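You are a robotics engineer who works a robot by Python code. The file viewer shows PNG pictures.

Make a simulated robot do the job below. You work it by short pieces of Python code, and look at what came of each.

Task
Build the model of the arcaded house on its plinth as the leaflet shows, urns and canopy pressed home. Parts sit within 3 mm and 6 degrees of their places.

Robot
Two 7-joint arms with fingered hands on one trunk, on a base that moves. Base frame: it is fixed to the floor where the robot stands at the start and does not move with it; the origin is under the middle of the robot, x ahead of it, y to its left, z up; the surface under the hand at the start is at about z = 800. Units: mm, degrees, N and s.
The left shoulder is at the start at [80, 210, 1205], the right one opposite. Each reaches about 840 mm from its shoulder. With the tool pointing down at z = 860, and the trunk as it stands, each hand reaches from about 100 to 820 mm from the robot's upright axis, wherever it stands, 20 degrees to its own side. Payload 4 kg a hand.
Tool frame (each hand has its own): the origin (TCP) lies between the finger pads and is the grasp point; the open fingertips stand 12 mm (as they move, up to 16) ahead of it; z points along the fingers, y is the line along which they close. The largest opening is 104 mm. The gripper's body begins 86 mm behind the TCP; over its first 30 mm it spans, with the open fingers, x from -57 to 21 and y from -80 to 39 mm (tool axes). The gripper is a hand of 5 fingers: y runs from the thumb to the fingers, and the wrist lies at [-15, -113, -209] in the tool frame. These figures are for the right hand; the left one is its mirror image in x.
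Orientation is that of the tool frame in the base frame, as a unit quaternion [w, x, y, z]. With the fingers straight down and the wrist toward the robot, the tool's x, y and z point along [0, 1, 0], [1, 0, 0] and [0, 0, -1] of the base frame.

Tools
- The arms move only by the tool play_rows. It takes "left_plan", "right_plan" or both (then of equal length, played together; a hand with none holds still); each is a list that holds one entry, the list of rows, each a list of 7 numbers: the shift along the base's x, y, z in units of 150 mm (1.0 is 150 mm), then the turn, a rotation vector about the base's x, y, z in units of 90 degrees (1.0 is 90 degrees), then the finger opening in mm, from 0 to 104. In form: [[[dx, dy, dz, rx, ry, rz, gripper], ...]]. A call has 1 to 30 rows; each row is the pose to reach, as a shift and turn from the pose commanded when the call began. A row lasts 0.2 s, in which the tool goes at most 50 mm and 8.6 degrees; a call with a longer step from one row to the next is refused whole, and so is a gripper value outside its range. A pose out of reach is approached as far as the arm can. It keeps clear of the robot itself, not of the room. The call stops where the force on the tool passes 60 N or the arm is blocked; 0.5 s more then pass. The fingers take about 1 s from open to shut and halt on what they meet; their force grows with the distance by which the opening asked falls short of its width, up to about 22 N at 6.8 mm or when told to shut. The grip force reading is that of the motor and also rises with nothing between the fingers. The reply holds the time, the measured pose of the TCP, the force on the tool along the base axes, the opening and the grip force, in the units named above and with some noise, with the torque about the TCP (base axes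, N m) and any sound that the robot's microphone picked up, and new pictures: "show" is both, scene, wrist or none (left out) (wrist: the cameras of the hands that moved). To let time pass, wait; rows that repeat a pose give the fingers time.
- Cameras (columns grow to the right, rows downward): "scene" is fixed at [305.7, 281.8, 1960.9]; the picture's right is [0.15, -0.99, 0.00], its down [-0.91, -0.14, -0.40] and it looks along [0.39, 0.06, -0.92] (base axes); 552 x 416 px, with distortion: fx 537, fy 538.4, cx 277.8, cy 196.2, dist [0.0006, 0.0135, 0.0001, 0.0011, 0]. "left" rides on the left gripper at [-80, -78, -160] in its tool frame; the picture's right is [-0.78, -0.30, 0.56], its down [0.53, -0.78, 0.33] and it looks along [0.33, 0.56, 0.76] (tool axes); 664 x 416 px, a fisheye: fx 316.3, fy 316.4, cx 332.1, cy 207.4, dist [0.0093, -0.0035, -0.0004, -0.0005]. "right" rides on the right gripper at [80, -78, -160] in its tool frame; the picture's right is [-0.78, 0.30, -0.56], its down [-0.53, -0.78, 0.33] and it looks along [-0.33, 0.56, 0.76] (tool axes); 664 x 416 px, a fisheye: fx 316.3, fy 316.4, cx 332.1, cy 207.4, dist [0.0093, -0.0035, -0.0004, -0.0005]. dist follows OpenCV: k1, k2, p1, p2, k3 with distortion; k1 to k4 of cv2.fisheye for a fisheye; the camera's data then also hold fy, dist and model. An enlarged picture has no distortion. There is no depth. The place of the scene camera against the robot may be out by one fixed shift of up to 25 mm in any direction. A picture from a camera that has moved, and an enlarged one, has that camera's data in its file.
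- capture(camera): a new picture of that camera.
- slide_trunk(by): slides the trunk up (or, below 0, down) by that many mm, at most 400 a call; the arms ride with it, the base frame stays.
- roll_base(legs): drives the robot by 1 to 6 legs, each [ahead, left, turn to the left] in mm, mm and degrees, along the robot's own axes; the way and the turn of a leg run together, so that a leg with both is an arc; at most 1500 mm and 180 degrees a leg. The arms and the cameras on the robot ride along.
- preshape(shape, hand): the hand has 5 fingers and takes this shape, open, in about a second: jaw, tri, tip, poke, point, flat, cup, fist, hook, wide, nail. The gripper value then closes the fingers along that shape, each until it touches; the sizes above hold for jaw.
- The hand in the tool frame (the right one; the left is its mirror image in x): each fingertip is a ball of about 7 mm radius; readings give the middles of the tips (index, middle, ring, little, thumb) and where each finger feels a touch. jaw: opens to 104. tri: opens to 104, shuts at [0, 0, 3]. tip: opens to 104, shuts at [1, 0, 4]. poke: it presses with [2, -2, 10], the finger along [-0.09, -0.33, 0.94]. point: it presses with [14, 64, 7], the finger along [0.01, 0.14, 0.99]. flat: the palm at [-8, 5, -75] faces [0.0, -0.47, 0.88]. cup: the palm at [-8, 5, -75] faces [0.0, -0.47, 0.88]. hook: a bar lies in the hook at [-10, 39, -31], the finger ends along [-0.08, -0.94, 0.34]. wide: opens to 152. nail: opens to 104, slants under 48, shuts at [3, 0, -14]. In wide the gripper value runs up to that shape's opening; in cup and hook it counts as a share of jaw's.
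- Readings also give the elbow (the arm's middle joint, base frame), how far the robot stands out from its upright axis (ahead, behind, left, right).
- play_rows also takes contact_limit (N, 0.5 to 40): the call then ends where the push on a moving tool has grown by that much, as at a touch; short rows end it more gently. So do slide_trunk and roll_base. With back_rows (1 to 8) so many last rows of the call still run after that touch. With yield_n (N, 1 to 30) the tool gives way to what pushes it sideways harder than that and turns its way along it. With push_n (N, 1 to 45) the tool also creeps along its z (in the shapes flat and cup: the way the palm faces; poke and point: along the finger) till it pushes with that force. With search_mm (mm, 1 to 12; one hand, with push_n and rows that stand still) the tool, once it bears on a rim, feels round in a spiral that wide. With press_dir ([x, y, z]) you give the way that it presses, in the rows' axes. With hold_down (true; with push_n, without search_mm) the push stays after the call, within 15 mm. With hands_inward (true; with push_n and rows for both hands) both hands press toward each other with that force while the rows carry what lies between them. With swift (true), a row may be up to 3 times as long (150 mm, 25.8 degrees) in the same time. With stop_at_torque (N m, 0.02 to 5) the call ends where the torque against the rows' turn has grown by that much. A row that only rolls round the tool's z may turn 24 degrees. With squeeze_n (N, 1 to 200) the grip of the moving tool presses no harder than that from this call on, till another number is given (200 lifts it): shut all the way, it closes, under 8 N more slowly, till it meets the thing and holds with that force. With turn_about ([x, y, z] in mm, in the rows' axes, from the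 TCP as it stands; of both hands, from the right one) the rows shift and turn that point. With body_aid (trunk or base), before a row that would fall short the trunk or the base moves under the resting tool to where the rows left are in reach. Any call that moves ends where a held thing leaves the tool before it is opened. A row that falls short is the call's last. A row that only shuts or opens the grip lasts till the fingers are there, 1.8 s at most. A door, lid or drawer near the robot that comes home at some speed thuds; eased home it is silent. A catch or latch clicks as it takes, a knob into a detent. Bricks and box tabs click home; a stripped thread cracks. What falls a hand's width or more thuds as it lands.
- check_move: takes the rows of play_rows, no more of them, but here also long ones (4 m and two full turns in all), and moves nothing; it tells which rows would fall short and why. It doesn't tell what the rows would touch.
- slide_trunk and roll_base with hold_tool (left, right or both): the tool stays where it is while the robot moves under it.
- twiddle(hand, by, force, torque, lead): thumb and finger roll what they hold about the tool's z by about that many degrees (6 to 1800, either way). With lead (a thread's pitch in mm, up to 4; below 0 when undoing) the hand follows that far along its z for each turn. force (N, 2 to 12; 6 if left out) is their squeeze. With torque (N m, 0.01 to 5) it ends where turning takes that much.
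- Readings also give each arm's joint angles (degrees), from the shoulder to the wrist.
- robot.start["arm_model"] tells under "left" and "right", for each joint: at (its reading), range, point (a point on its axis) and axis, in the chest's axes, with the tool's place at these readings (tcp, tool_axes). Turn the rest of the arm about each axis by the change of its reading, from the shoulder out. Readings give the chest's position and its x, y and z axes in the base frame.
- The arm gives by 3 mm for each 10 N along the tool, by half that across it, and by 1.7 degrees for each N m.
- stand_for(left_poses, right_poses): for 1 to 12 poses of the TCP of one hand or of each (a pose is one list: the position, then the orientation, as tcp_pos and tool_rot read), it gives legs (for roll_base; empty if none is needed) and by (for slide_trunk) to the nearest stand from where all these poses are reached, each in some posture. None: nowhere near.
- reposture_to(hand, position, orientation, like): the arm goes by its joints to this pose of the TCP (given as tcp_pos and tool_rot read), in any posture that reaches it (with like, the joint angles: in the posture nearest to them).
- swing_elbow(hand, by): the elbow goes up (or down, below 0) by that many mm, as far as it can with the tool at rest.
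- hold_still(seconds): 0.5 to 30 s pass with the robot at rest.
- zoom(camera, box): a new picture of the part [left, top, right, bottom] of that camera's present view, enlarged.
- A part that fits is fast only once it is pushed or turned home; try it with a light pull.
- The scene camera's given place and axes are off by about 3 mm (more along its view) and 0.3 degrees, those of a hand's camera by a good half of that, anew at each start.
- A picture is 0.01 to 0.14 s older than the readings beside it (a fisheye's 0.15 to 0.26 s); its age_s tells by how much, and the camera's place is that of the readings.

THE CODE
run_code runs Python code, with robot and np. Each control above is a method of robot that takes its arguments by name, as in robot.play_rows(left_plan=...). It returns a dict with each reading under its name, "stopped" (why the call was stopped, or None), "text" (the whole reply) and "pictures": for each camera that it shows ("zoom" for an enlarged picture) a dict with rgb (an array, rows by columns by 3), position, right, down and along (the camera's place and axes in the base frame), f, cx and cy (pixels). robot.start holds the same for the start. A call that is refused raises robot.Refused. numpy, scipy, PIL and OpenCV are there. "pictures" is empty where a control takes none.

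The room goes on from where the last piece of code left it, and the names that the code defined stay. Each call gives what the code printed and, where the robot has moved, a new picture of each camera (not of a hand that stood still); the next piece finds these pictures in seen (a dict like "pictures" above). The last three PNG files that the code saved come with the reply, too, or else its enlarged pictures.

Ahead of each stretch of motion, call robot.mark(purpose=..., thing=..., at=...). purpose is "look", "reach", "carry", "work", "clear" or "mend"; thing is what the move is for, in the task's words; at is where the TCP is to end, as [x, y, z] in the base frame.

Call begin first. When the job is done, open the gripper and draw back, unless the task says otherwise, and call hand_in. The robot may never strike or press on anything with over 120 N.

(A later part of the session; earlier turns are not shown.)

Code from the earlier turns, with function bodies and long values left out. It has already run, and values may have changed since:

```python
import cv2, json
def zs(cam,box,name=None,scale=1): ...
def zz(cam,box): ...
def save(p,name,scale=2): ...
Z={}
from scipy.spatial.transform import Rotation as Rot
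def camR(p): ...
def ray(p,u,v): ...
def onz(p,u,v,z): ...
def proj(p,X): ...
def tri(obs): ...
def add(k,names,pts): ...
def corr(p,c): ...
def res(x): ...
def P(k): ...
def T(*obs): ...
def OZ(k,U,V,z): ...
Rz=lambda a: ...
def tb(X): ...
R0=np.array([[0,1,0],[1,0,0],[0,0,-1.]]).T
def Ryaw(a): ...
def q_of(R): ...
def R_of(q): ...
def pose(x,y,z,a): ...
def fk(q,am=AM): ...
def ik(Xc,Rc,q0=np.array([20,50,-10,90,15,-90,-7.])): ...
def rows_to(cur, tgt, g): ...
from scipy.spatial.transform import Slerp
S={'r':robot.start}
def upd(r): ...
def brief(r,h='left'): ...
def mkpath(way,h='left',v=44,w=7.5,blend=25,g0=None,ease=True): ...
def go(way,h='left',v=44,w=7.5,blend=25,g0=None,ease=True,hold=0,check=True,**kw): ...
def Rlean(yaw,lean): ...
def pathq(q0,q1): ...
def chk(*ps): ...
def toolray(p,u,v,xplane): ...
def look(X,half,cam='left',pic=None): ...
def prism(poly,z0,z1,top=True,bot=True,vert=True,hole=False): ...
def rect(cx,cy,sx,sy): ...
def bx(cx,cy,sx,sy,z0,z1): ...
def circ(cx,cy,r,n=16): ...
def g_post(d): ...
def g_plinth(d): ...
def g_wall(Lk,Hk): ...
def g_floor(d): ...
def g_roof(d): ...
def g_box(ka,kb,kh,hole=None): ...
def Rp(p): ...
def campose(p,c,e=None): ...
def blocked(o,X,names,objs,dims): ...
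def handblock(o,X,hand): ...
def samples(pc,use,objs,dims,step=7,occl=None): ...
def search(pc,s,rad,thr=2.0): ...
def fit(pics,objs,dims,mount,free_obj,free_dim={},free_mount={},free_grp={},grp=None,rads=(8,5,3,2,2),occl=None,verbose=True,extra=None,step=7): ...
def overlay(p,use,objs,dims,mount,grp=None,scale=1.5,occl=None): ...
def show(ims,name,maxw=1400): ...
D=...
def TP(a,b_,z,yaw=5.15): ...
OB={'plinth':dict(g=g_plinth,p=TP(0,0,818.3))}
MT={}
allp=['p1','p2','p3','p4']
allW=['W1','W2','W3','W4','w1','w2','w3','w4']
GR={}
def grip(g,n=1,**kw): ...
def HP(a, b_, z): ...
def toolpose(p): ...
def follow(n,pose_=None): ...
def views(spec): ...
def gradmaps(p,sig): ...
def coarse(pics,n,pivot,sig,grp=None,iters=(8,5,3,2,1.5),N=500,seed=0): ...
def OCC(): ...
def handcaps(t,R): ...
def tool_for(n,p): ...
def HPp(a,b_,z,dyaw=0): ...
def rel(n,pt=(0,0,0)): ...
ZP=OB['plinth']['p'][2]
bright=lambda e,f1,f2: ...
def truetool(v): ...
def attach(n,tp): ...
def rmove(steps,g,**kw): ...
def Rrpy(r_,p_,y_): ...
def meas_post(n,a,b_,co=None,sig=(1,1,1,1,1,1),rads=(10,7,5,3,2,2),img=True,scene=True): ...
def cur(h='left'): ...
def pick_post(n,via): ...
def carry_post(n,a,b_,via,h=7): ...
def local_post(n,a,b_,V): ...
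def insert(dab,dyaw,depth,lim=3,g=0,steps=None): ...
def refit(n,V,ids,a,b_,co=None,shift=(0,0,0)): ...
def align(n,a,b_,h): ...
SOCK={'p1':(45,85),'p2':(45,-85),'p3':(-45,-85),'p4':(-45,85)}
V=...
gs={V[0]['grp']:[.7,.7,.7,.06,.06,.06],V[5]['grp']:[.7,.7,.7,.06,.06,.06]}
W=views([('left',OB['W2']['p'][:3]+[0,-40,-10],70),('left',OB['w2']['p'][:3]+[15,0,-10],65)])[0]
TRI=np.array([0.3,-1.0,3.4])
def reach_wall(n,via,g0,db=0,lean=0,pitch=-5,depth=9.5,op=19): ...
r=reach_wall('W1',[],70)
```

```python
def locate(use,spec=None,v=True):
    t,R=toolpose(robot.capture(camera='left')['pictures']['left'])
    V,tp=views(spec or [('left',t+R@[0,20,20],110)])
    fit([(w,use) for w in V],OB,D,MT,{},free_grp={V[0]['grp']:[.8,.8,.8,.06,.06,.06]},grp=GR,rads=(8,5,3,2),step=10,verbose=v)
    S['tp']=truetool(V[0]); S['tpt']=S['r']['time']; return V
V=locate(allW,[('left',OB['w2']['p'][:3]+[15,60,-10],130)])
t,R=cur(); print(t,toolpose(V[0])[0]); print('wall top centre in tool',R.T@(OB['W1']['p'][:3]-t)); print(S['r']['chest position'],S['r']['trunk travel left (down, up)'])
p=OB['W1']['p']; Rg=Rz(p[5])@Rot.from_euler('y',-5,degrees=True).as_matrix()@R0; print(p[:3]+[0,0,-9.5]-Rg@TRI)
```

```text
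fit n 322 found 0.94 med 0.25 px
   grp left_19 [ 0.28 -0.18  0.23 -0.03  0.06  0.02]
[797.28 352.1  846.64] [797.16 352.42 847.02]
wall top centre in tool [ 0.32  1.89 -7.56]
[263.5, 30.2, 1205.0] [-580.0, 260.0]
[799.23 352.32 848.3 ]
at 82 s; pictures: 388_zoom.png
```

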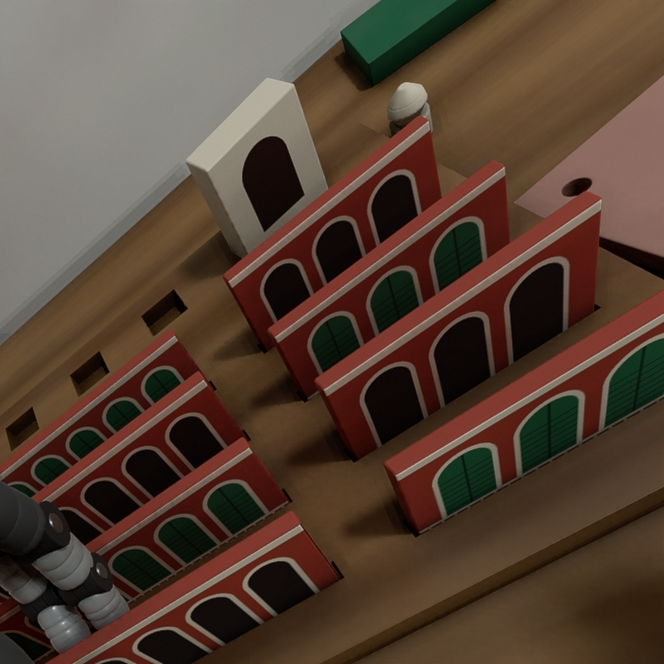

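```python
r=rmove([(1.5,0.1,0)],10,squeeze_n=12) if False else rmove([(1.5,0.1,0),(1.5,0.1,0)],0,squeeze_n=12)
r=grip(0,1)
def carry_wall(n,a,b_,dyaw,via,Hk,h=24):
    tp=cur(); attach(n,tp); t,R=tp
    td,Rd=tool_for(n,HPp(a,b_,ZP+102.5+h+D[Hk],dyaw))
    robot.mark(purpose='carry',thing='wall into the posts\' grooves',at=list(td-[0,0,h+(102.5 if Hk=='HD' else 48)]))
    sl=Slerp([0,1],Rot.from_matrix([R,Rd]))
    return go([(t+[0,0,62],R,0)]+[(v,sl(f).as_matrix(),0) for v,f in via]+[(td,Rd,0)],blend=24,hold=3)
r=carry_wall('W1',45,0,0,[([800,300,975],.3),([790,200,1000],.7)],'HD')
```

```text
t 82.6 stop None | rpy [ 0.02 -4.95  5.11] | tcp_pos=[797.1, 353.6, 846.2] contact_force=[0.2, 0.4, 0.2] moment=[0.02, -0.03, 0.01] finger_gap=6.3 finger_force=0.0 joint angles=[23.4, 18.1, -4.3, 94.4, 11.1, -71.5, -13.2]
   >> left_touch: [-, -, -, -, [0.3, -4.0, 2.5]]
t 83.3 stop None | rpy [-0.13 -4.78  5.03] | tcp_pos=[797.2, 353.6, 845.9] contact_force=[-0.1, 0.4, 0.5] moment=[0.01, -0.01, -0.01] finger_gap=4.7 finger_force=11.9 joint angles=[23.4, 18.1, -4.3, 94.4, 11.1, -71.5, -13.2]
   >> left_touch: [[-8.7, 1.8, 3.2], [8.5, 2.1, 2.7], -, -, [0.4, -3.2, 1.3]]
   tips [-8.4, 6.6, 3.3] [-0.4, -8.9, 2.2]
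t 86.8 stop None | rpy [-0.14 -4.94  5.12] | tcp_pos=[749.1, 77.2, 991.8] contact_force=[0.3, 0.0, -1.1] moment=[-0.03, -0.02, 0.0] finger_gap=4.4 finger_force=11.9 joint angles=[-11.5, 35.4, -23.1, 108.7, -12.8, -107.6, 32.2]
   >> left_touch: [[-8.4, 2.7, 2.8], [7.1, 1.9, 2.5], -, -, [-0.2, -4.0, 2.4]]
at 87 s; pictures: scene, left
```

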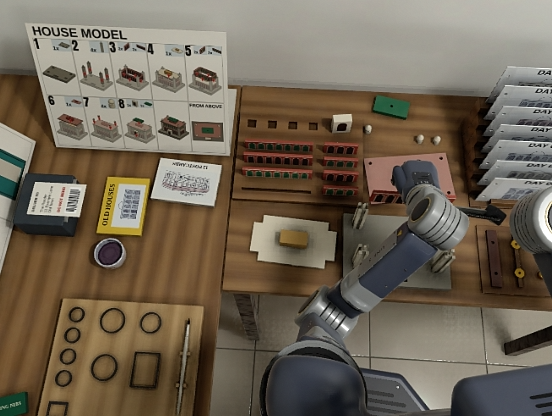

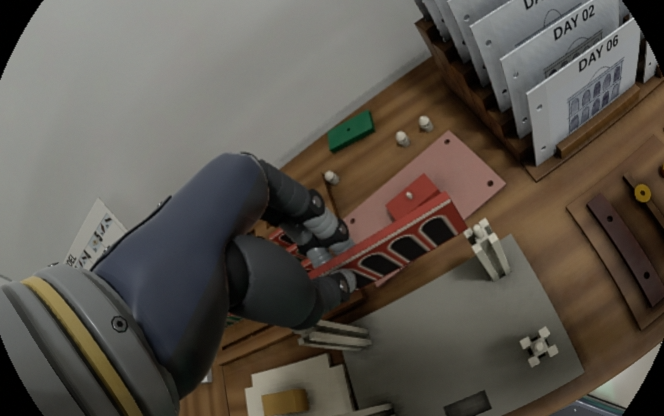

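```python
for n in allW: OB[n].pop('keep',None)
for n in allW: OB[n]['keep']=lambda e,f1,f2: not(e[0,2]==e[1,2]==0 and min(f1,f2)>0 and abs(e[3,0])>.5)
placed=['plinth']+allp
def wall_report(n,a,b_,dyaw,Lk,Hk):
    out=[]
    for s_ in(-1,1):
        X,e=rel(n,[0,s_*D[Lk]/2,-D[Hk]]); tgt=np.array([a,b_,102.5])+Rz(dyaw)@[0,s_*D[Lk]/2,0]; out.append(Rz(-dyaw)@(X-tgt))
    e=Rot.from_matrix(Rz(-OB['plinth']['p'][5]-dyaw)@Rp(OB[n]['p'])).as_euler('xyz',degrees=True)
    print('near-cam end (across,along,height)',out[0],'| other end',out[1],'| angles',e); return out
def meas_wall(n,a,b_,dyaw,Lk,Hk,co=None,sig=(1,1,1,1,1.5,1),rads=(10,7,5,3,2,2),ids=(0,1,3,4,5)):
    follow(n); p=OB[n]['p']; R=Rp(p); L=D[Lk]; H=D[Hk]; pt=lambda y,z: p[:3]+R@[0,y,z]
    V,tp=views([('left',pt(-L/2+14,-H*.7),58),('left',pt(L/8,-H/2),90),('left',HP(0,0,819),170),('right',pt(0,-H*.8),62),('scene',pt(L/2-15,-H),32),('scene',pt(-L/2+15,-H),32),('right',HP(0,0,850),85)])
    gs={V[0]['grp']:[.8,.8,.8,.06,.06,.06],V[3]['grp']:[.7,.7,.7,.06,.06,.06]}
    fit([(V[i],placed) for i in (0,1,2,3,6)],OB,D,MT,{},free_grp=gs,grp=GR,rads=(10,5,3,2),verbose=False,step=12)
    follow(n,truetool(V[0]))
    if co is not None: coarse([V[i] for i in ids],n,[0,0,-10],co,N=300)
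    fit([(V[i],[n]) for i in ids],OB,D,MT,{n:sig},grp=GR,rads=rads)
    wall_report(n,a,b_,dyaw,Lk,Hk); S['tp']=truetool(V[0]); S['tpt']=S['r']['time']; attach(n,S['tp']); print('inhand',OB[n]['inhand'][0],'grp',GR[V[0]['grp']])
    wall_img(n,V); return V
def wall_img(n,V,g=None):
    u=[n]+placed; g=g or GR
    show([overlay(V[0],u,OB,D,MT,g,scale=1),overlay(V[3],u,OB,D,MT,g,scale=1),np.concatenate([overlay(V[4],u,OB,D,MT,scale=.8),overlay(V[5],u,OB,D,MT,scale=.8)])],'a.png',1700)
V=meas_wall('W1',45,0,0,'LL','HD',co=[1.5,1,1,1.5,3,2])
```

```text
coarse W1 [-1.18 -0.83  1.21  0.93 -2.79 -1.22] score 3.55
fit n 448 found 0.98 med 0.43 px
   W1 [ 747.17   75.43 1001.27    0.78   -2.84    4.24] sd [0.1  0.04 0.14 0.09 0.06 0.05]
near-cam end (across,along,height) [ 0.61 -0.46 27.32] | other end [ 3.09 -0.5  29.47] | angles [ 0.78 -2.84 -0.93]
inhand [-0.51 -1.78 -9.35] grp [ 1.82  0.29 -0.59  0.01  0.07  0.04]
at 87 s; pictures: a.png
```

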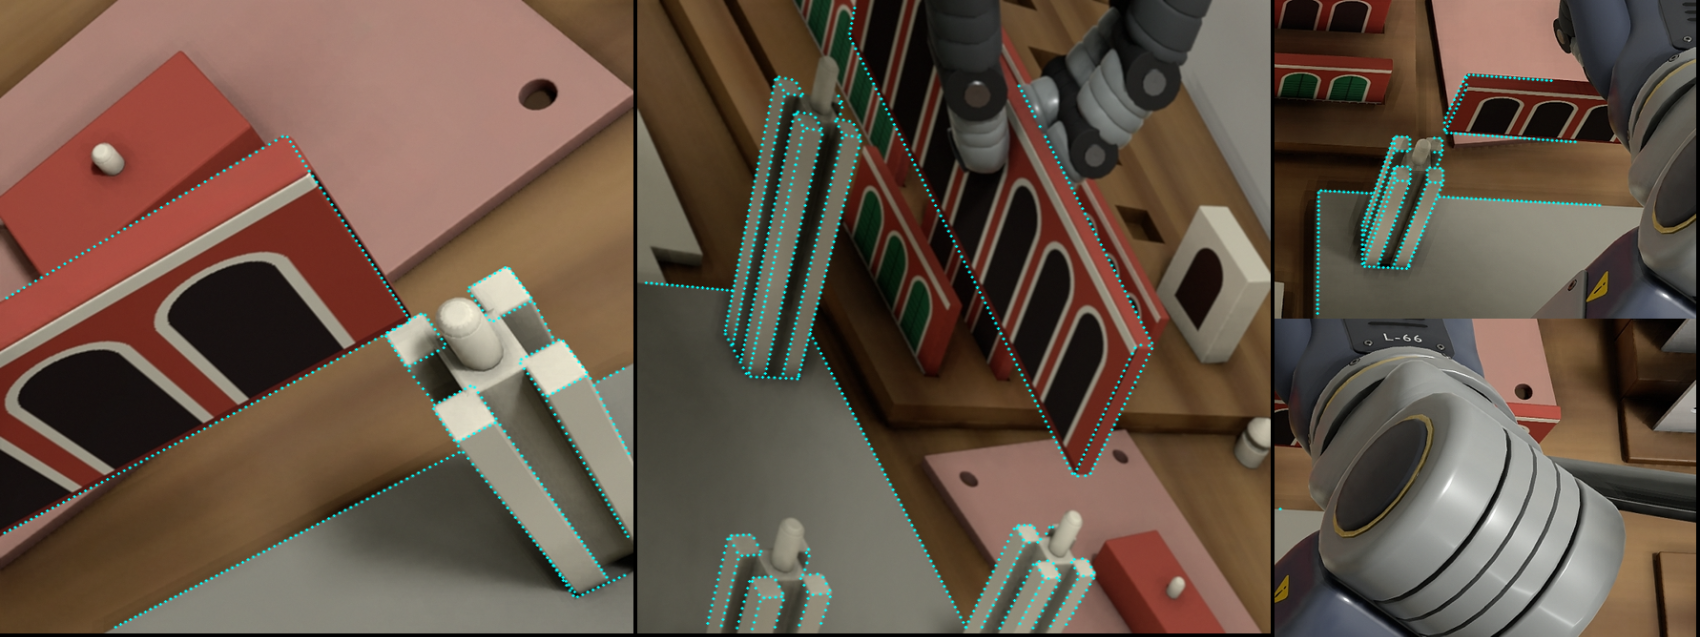

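```python
fit([(V[i],['W1']) for i in (0,1,3,4)],OB,D,MT,{'W1':[1,1,1,1,1.5,1]},{'HD':2,'wt':.5,'LL':.5},grp=GR,rads=(6,4,2,2)); wall_report('W1',45,0,0,'LL','HD'); attach('W1',S['tp'])
wall_img('W1',V)
```

```text
fit n 442 found 0.98 med 0.27 px
   W1 [ 747.48   75.53 1000.6     0.61   -2.12    4.25] sd [0.14 0.08 0.2  0.09 0.22 0.06]
   {'HD': 49.27, 'wt': 5.68, 'LL': 158.82}
near-cam end (across,along,height) [ 0.23 -0.53 28.28] | other end [ 2.72 -0.56 29.99] | angles [ 0.61 -2.12 -0.92]
at 87 s; pictures: a.png
```

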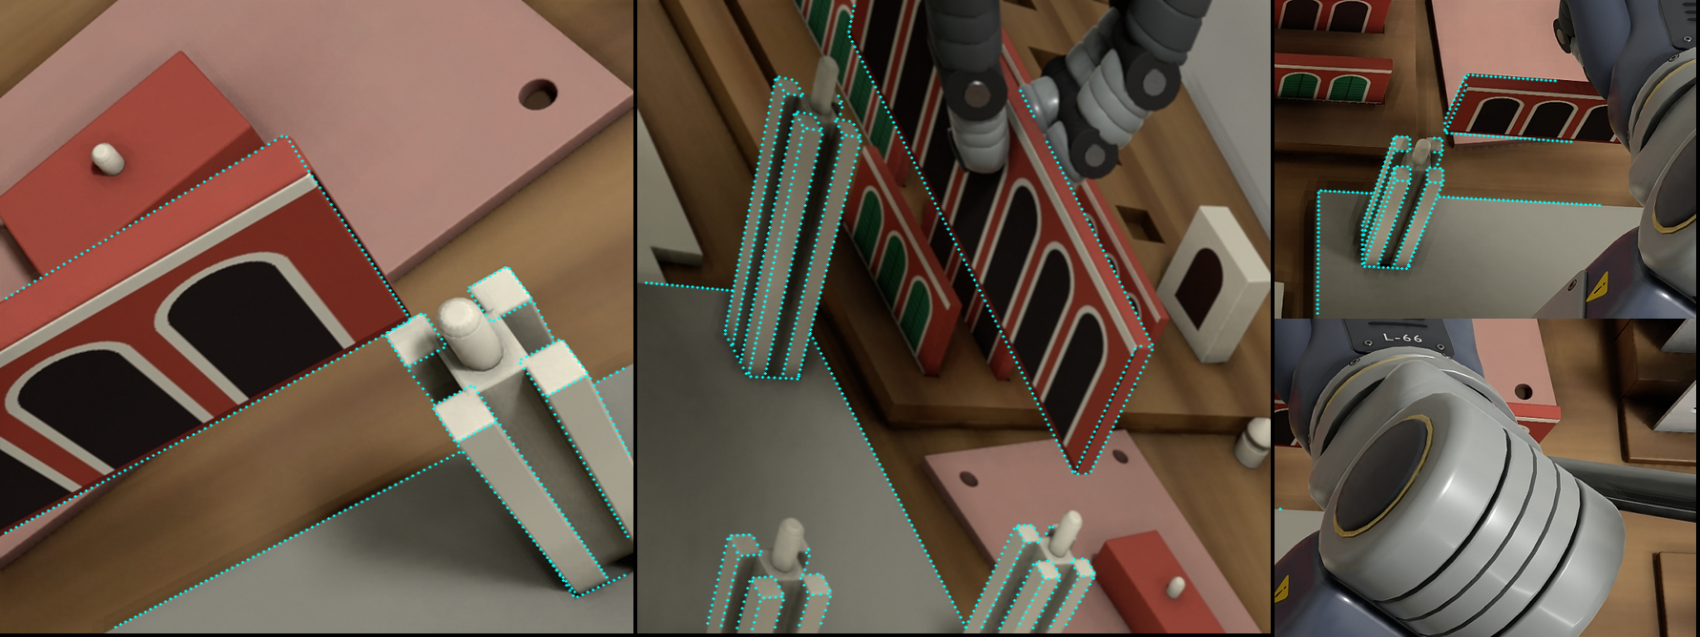

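```python
D.update(HD=49.5,HG=45.5,wt=5.65)
def align_wall(n,a,b_,dyaw,Hk,h):
    t0,R0_=cur(); t,R=tool_for(n,HPp(a,b_,ZP+102.5+h+D[Hk],dyaw))
    way=[(t,R,0)] if t0[2]-t[2]<12 else [(np.r_[t[:2],t0[2]-5],R,0),(t,R,0)]
    return go(way,v=13,w=3,hold=3,blend=4)
align_wall('W1',45.2,0,0,'HD',3)
V=meas_wall('W1',45.2,0,0,'LL','HD',rads=(6,4,3,2,2))
```

```text
t 88.3 stop None | rpy [-0.63 -2.73  6.02] | tcp_pos=[748.7, 77.6, 964.6] contact_force=[0.7, -0.4, 0.2] moment=[-0.01, 0.0, -0.01] finger_gap=4.4 finger_force=12.0 joint angles=[-11.1, 31.8, -22.7, 107.2, -12.7, -104.4, 33.5]
   >> left_touch: [[-9.7, 2.7, 3.3], [8.1, 2.4, 3.2], -, -, [-0.6, -3.7, 2.5]]
fit n 407 found 0.98 med 0.19 px
   W1 [747.93  77.34 973.25   0.05  -0.21   5.14] sd [0.1  0.05 0.15 0.1  0.05 0.05]
near-cam end (across,along,height) [0.2  0.75 1.44] | other end [0.29 0.75 1.58] | angles [ 0.05 -0.21 -0.03]
inhand [-0.41 -1.68 -9.  ] grp [-0.21 -0.37  0.24  0.02 -0.04 -0.04]
at 88 s; pictures: scene, left, a.png
```

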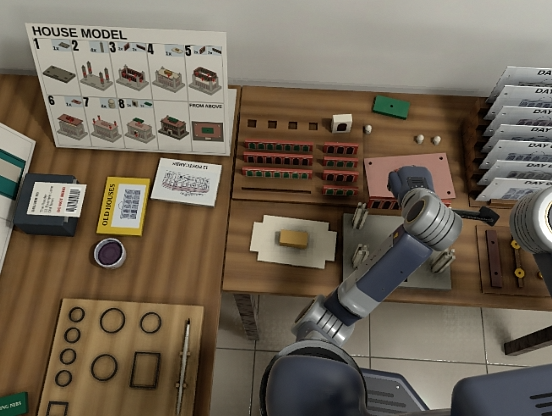

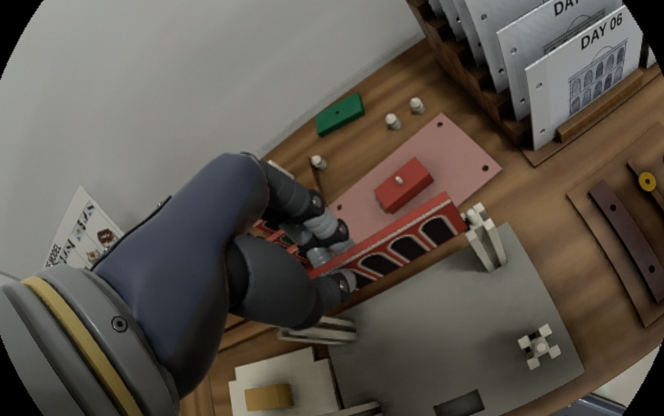

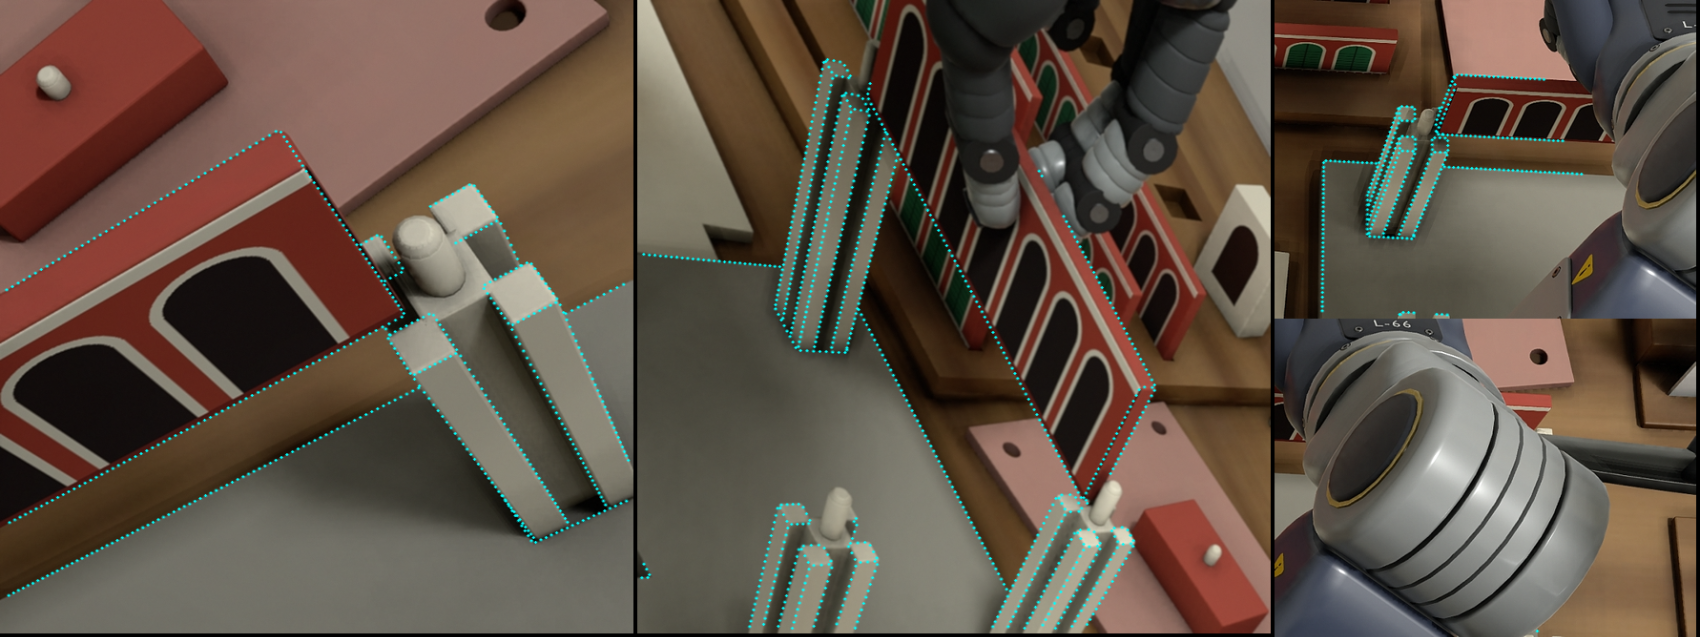

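```python
def slide(dab,total,dyaw=0,lim=3):
    zs_=[0,.4,1.2,2.5,4.5,8]+list(np.arange(13,total-6,5.0))+[total-4,total-1.5,total+1,total+3.5]
    zs_=sorted(set(np.round(zs_,2)))
    return insert(dab,dyaw,0,lim=lim,steps=zs_)
r=slide((-0.25,-0.75),104)
V=meas_wall('W1',45.2,0,0,'LL','HD',rads=(6,4,3,2,2))
```

```text
t 94.5 stop stopped in row 27 (left hand): the force on the tool changed by as much as was asked; the commanded pose now lies on the row's line, as far along as the tool got | rpy [-0.63 -2.73  6.02] | tcp_pos=[747.8, 78.4, 861.2] contact_force=[0.5, -0.1, 0.3] moment=[0.01, 0.0, 0.03] finger_gap=4.4 finger_force=11.7 joint angles=[-9.2, 17.1, -24.2, 101.0, -17.4, -84.7, 37.2]
   >> left_touch: [[-8.8, 2.0, 3.3], [7.4, 1.6, 3.1], -, -, [-0.1, -4.2, 1.6]]
went down 103.13365965038565
fit n 253 found 0.99 med 0.28 px
   W1 [746.3   76.75 870.86  -0.04  -0.16   5.14] sd [0.29 1.   0.49 0.48 0.12 0.23]
near-cam end (across,along,height) [  -1.53    0.24 -100.83] | other end [  -1.45    0.24 -100.94] | angles [-0.04 -0.16 -0.03]
inhand [ -0.41  -2.12 -10.01] grp [-0.59 -0.43 -0.28  0.07  0.01 -0.01]
at 94 s; pictures: scene, left, a.png
```

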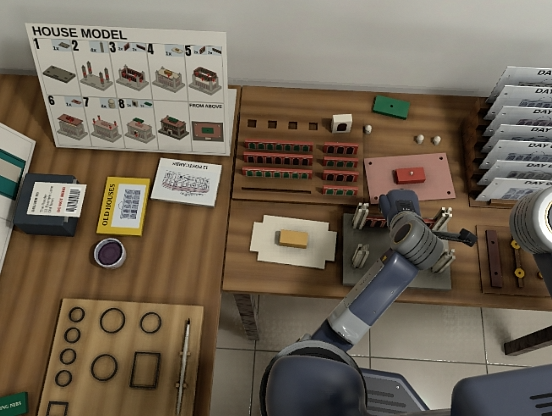

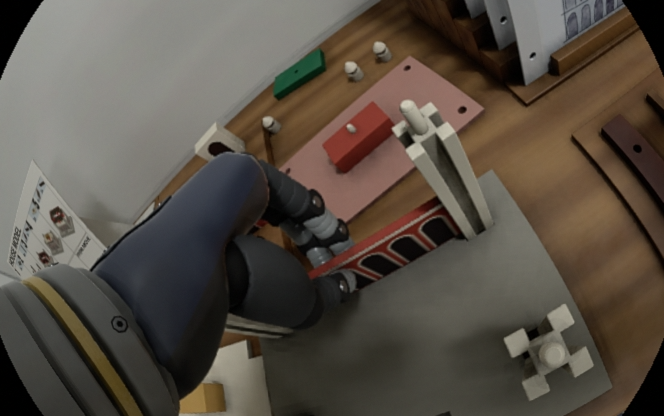

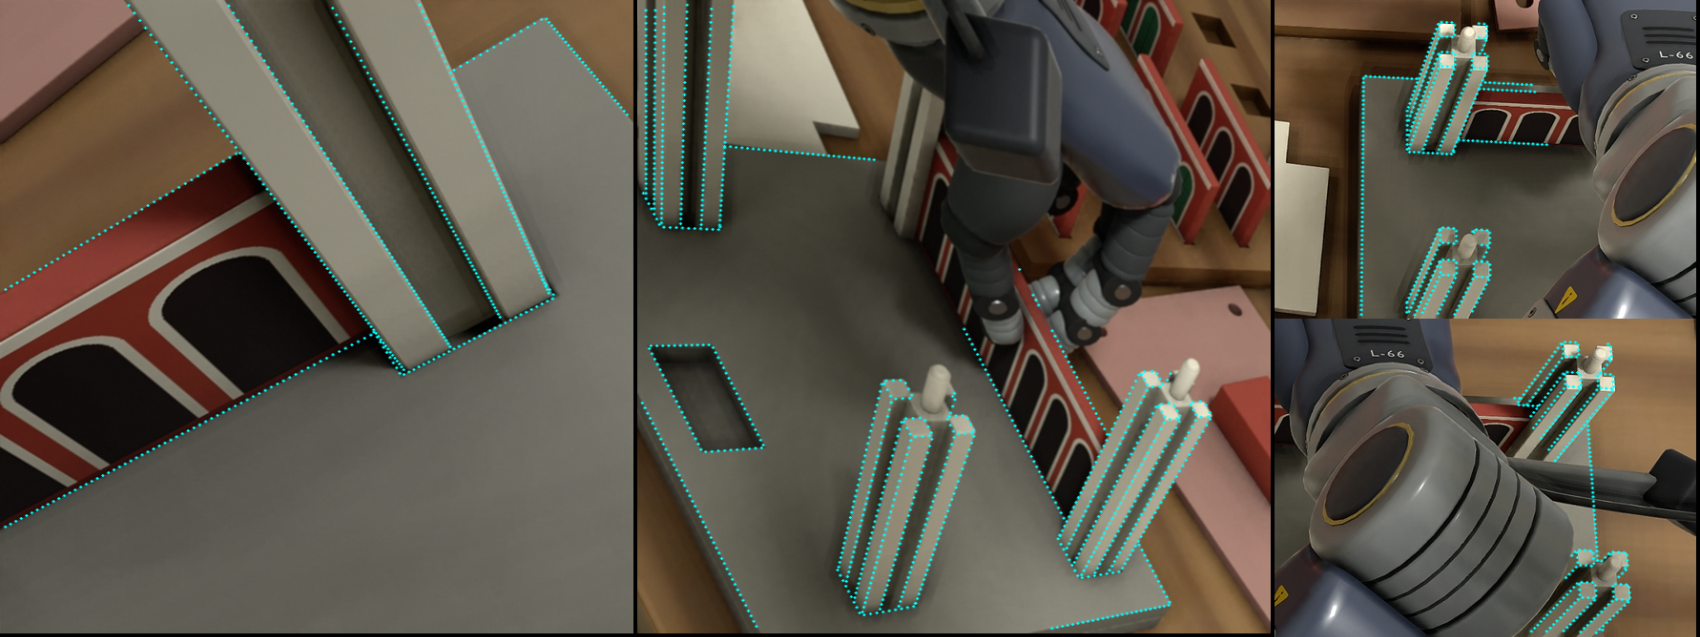

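```python
OB['W1']['p'][:]=HPp(45,0,ZP+D['HD']); placed.append('W1')
robot.mark(purpose='clear',thing='far dark wall',at=[748,78,960])
r=grip(18)
t,R=cur()
r=reach_wall('W3',[(t+[0,0,100],R,18),([830,250,958],R,18)],18,pitch=-3,depth=9,op=17)
def check_grasp(n,use=None):
    rem=[w for w in allW if w not in placed]
    V=locate(use or rem+['porch','roof'],[('left',OB[n]['p'][:3]+[15,-70,-10],130)],v=False)
    t,R=cur(); X=R.T@(OB[n]['p'][:3]+[0,0,-9]-t); print('grip point in tool',X,'grp',GR[V[0]['grp']]); show([overlay(V[0],rem,OB,D,MT,GR,scale=1)],'a.png'); return X
X=check_grasp('W3')
```

```text
t 96.0 stop None | rpy [-0.63 -2.73  6.02] | tcp_pos=[747.7, 78.3, 861.0] contact_force=[-0.8, -0.5, -0.8] moment=[0.0, 0.01, -0.01] finger_gap=17.3 finger_force=0.1 joint angles=[-9.2, 17.1, -24.2, 101.0, -17.4, -84.7, 37.2]
   tips [-7.7, 15.7, 4.0] [0.3, -17.2, 2.7]
t 100.5 stop None | rpy [ 0.02 -3.08  5.19] | tcp_pos=[872.7, 360.3, 848.5] contact_force=[-0.2, 0.9, 0.3] moment=[0.04, -0.01, 0.01] finger_gap=15.3 finger_force=0.0 joint angles=[20.0, 32.0, -4.6, 76.1, 9.5, -68.5, -10.4]
grip point in tool [-0.99 -1.71  2.17] grp [-0.57 -0.44  0.65  0.01  0.    0.04]
at 100 s; pictures: scene, left, a.png
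```

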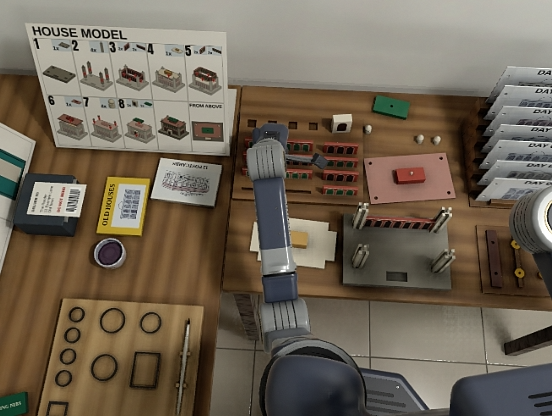

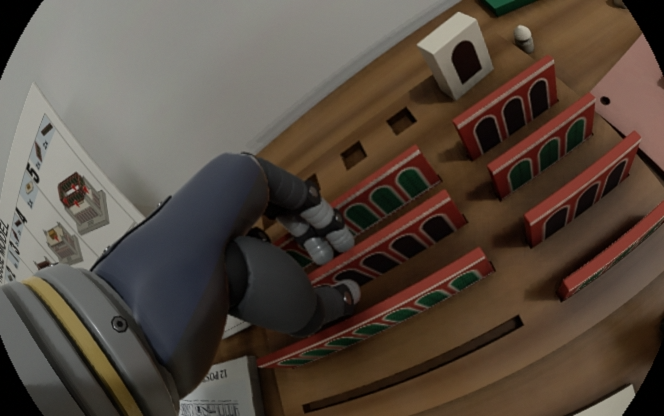

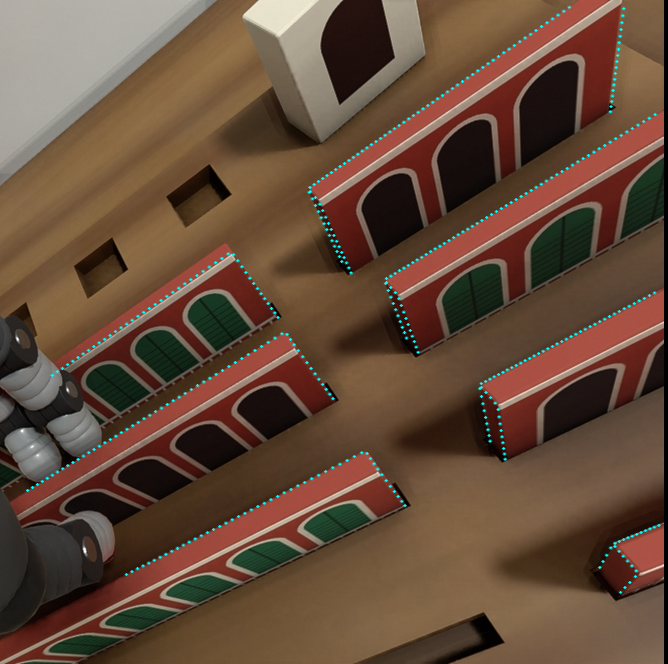

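```python
r=grip(0,2,squeeze_n=12)
r=carry_wall('W3',-44.9,0,0,[([840,350,960],.2),([715,275,998],.7)],'HD',h=22)
V=meas_wall('W3',-44.9,0,0,'LL','HD',co=[1.5,1,1,1.5,3,2])
```

```text
t 102.0 stop None | rpy [ 0.02 -3.08  5.19] | tcp_pos=[872.6, 360.3, 848.4] contact_force=[0.3, -0.3, -0.3] moment=[0.04, -0.03, 0.02] finger_gap=0.3 finger_force=11.9 joint angles=[20.0, 32.0, -4.6, 76.1, 9.5, -68.5, -10.4]
   >> left_touch: [[-9.6, 3.0, 3.8], [9.2, 2.9, 4.1], -, -, [-0.2, -2.8, 2.7]]
   tips [-8.6, 8.2, 4.1] [-0.4, -8.4, 3.1]
t 106.2 stop None | rpy [ 0.02 -3.08  5.19] | tcp_pos=[657.9, 67.7, 987.4] contact_force=[0.3, 0.1, 0.0] moment=[0.02, -0.01, 0.02] finger_gap=0.2 finger_force=11.1 joint angles=[-37.8, 25.7, -4.2, 122.5, -29.6, -115.4, 26.4]
   >> left_touch: [[-8.7, 2.9, 3.8], [9.9, 3.3, 3.7], -, -, [1.5, -2.6, 3.1]]
coarse W3 [-1.01  0.18  0.65 -0.03  0.63 -0.17] score 3.74
fit n 417 found 0.89 med 0.25 px
   W3 [658.06  67.09 997.4   -0.07   0.54   4.79] sd [0.13 0.05 0.22 0.12 0.06 0.07]
near-cam end (across,along,height) [-1.27 -1.45 25.77] | other end [-0.2  -1.45 25.56] | angles [-0.07  0.54 -0.39]
inhand [-0.45 -1.36 -8.36] grp [-1.64 -1.52 -0.36  0.12 -0.06 -0.07]
at 106 s; pictures: scene, left, a.png
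```

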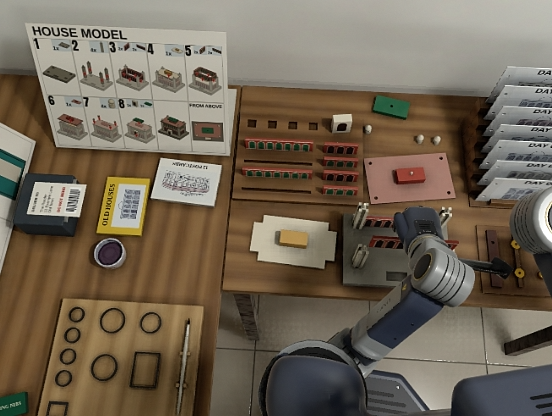

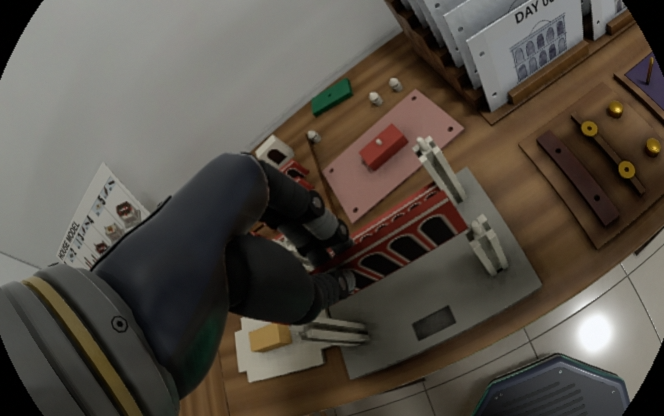

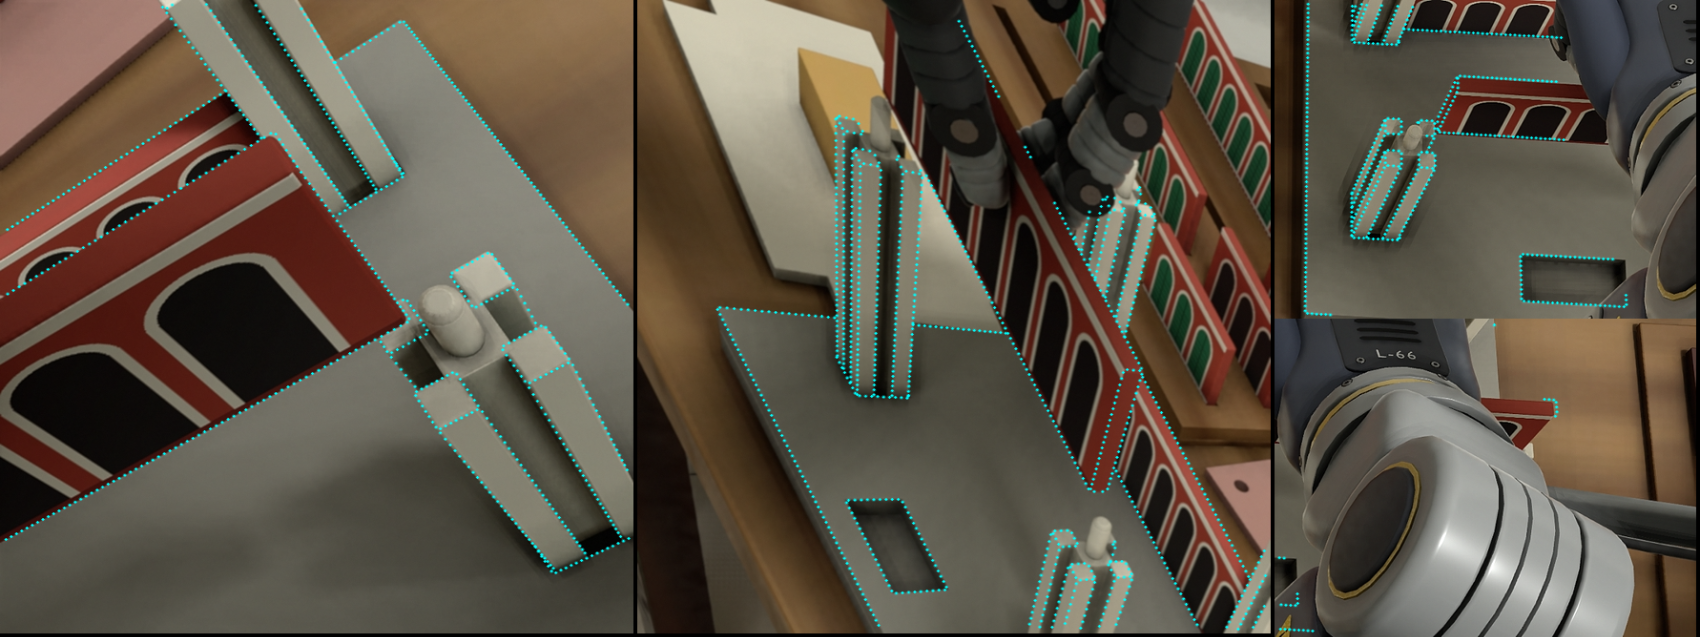

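```python
align_wall('W3',-44.9,0,0,'HD',3)
V=meas_wall('W3',-44.9,0,0,'LL','HD',rads=(6,4,3,2,2))
```

```text
t 107.5 stop None | rpy [ 0.24 -3.34  5.67] | tcp_pos=[659.7, 68.3, 964.9] contact_force=[-0.8, 0.1, -0.5] moment=[0.02, -0.03, 0.01] finger_gap=0.2 finger_force=11.7 joint angles=[-37.8, 20.6, -4.3, 122.0, -29.4, -110.3, 29.4]
   >> left_touch: [[-9.3, 3.2, 4.0], [10.0, 2.6, 3.7], -, -, [0.9, -3.0, 2.5]]
fit n 393 found 0.97 med 0.27 px
   W3 [658.37  68.37 973.32  -0.11   0.29   5.12] sd [0.13 0.05 0.24 0.12 0.06 0.06]
near-cam end (across,along,height) [-0.18 -0.24  1.73] | other end [-0.03 -0.24  1.43] | angles [-0.11  0.29 -0.06]
inhand [-0.42 -0.91 -7.71] grp [-1.57 -0.88 -0.19  0.07 -0.04 -0.07]
at 108 s; pictures: scene, left, a.png
```

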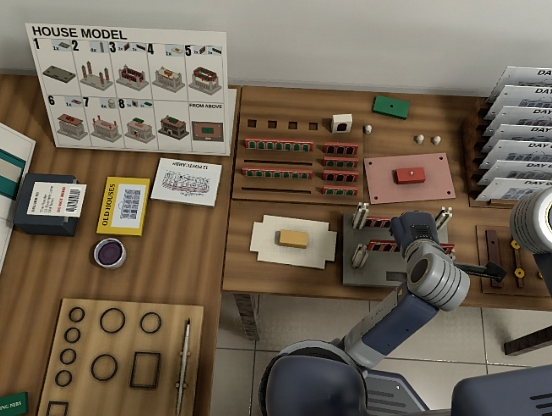

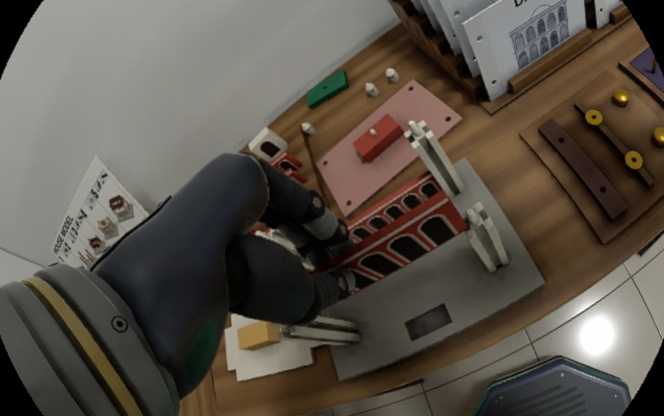

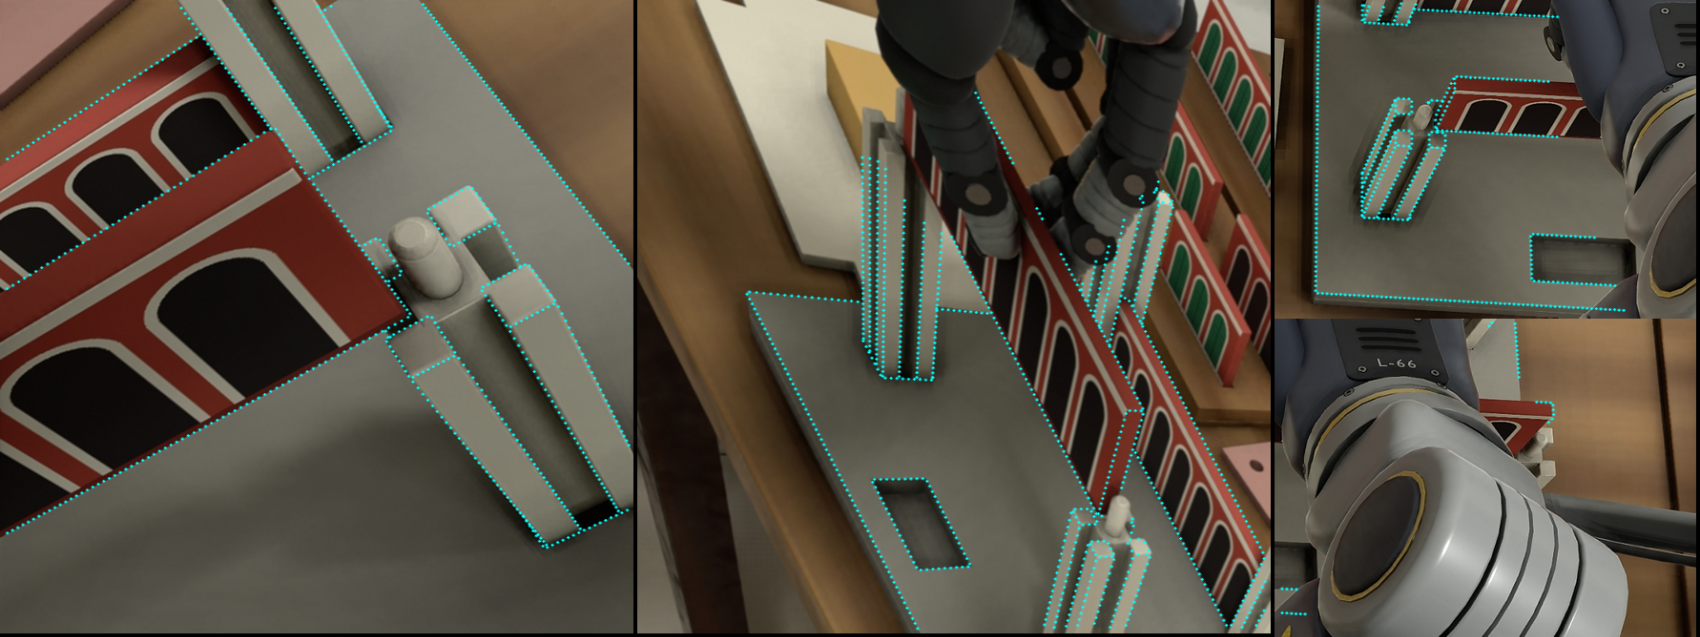

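```python
r=slide((0.1,0.2),104)
V=meas_wall('W3',-44.9,0,0,'LL','HD',rads=(6,4,3,2,2))
```

```text
t 112.2 stop stopped in row 21 (left hand): the force on the tool changed by as much as was asked; the commanded pose now lies on the row's line, as far along as the tool got | rpy [ 0.24 -3.34  5.67] | tcp_pos=[658.5, 68.3, 893.6] contact_force=[0.7, -2.1, 0.0] moment=[0.0, 0.02, 0.04] finger_gap=0.0 finger_force=12.0 joint angles=[-37.4, 7.7, -4.5, 117.8, -28.4, -95.1, 37.3]
   >> left_touch: [[-9.2, 2.8, 3.7], [9.0, 3.6, 4.4], -, -, [0.6, -4.0, 2.8]]
went down 72.07639757247523
fit n 266 found 0.26 med 0.71 px
   W3 [657.87  68.25 901.51  -0.03   0.53   4.97] sd [0.36 1.   0.75 0.88 0.24 0.36]
near-cam end (across,along,height) [ -1.09  -0.25 -70.18] | other end [ -0.54  -0.25 -70.27] | angles [-0.03  0.53 -0.2 ]
inhand [-0.42 -0.87 -7.82] grp [ 0.27  0.94  0.65 -0.05 -0.03 -0.05]
at 112 s; pictures: scene, left, a.png
```

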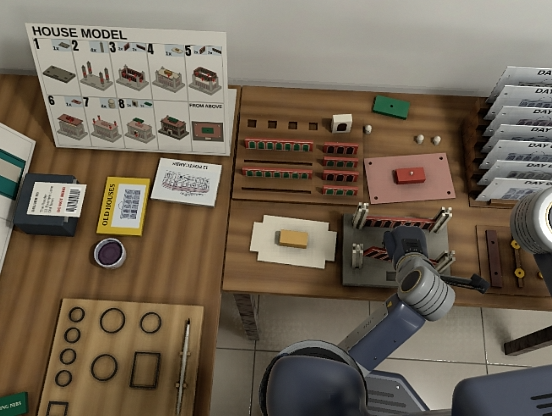

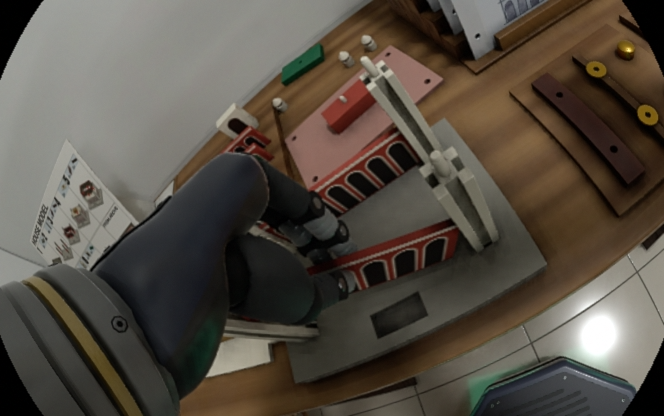

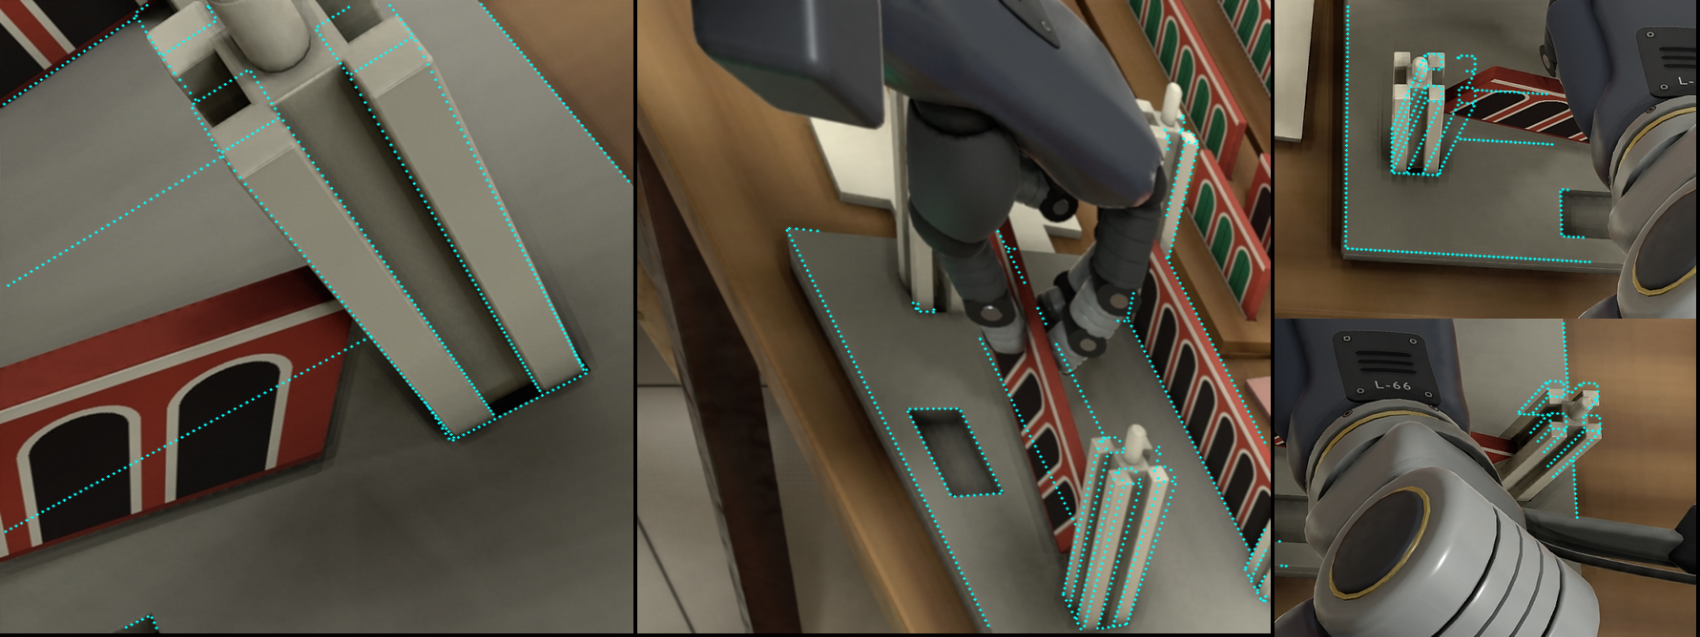

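```python
A_=views([('scene',HP(-45,70,880),35),('scene',HP(-45,-70,880),35),('left',HP(-45,-50,850),100),('right',HP(-45,0,860),55),('left',HP(-45,85,860),60)])[0]
show([cv2.resize(A_[0]['rgb'],None,fx=1.6,fy=1.6,interpolation=cv2.INTER_CUBIC),cv2.resize(A_[1]['rgb'],None,fx=1.6,fy=1.6,interpolation=cv2.INTER_CUBIC)],'a.png',1800)
show([A_[2]['rgb'],A_[4]['rgb']],'b.png'); save(A_[3],'c.png',1.5)
```

```text
at 112 s; pictures: a.png, b.png, c.png
```

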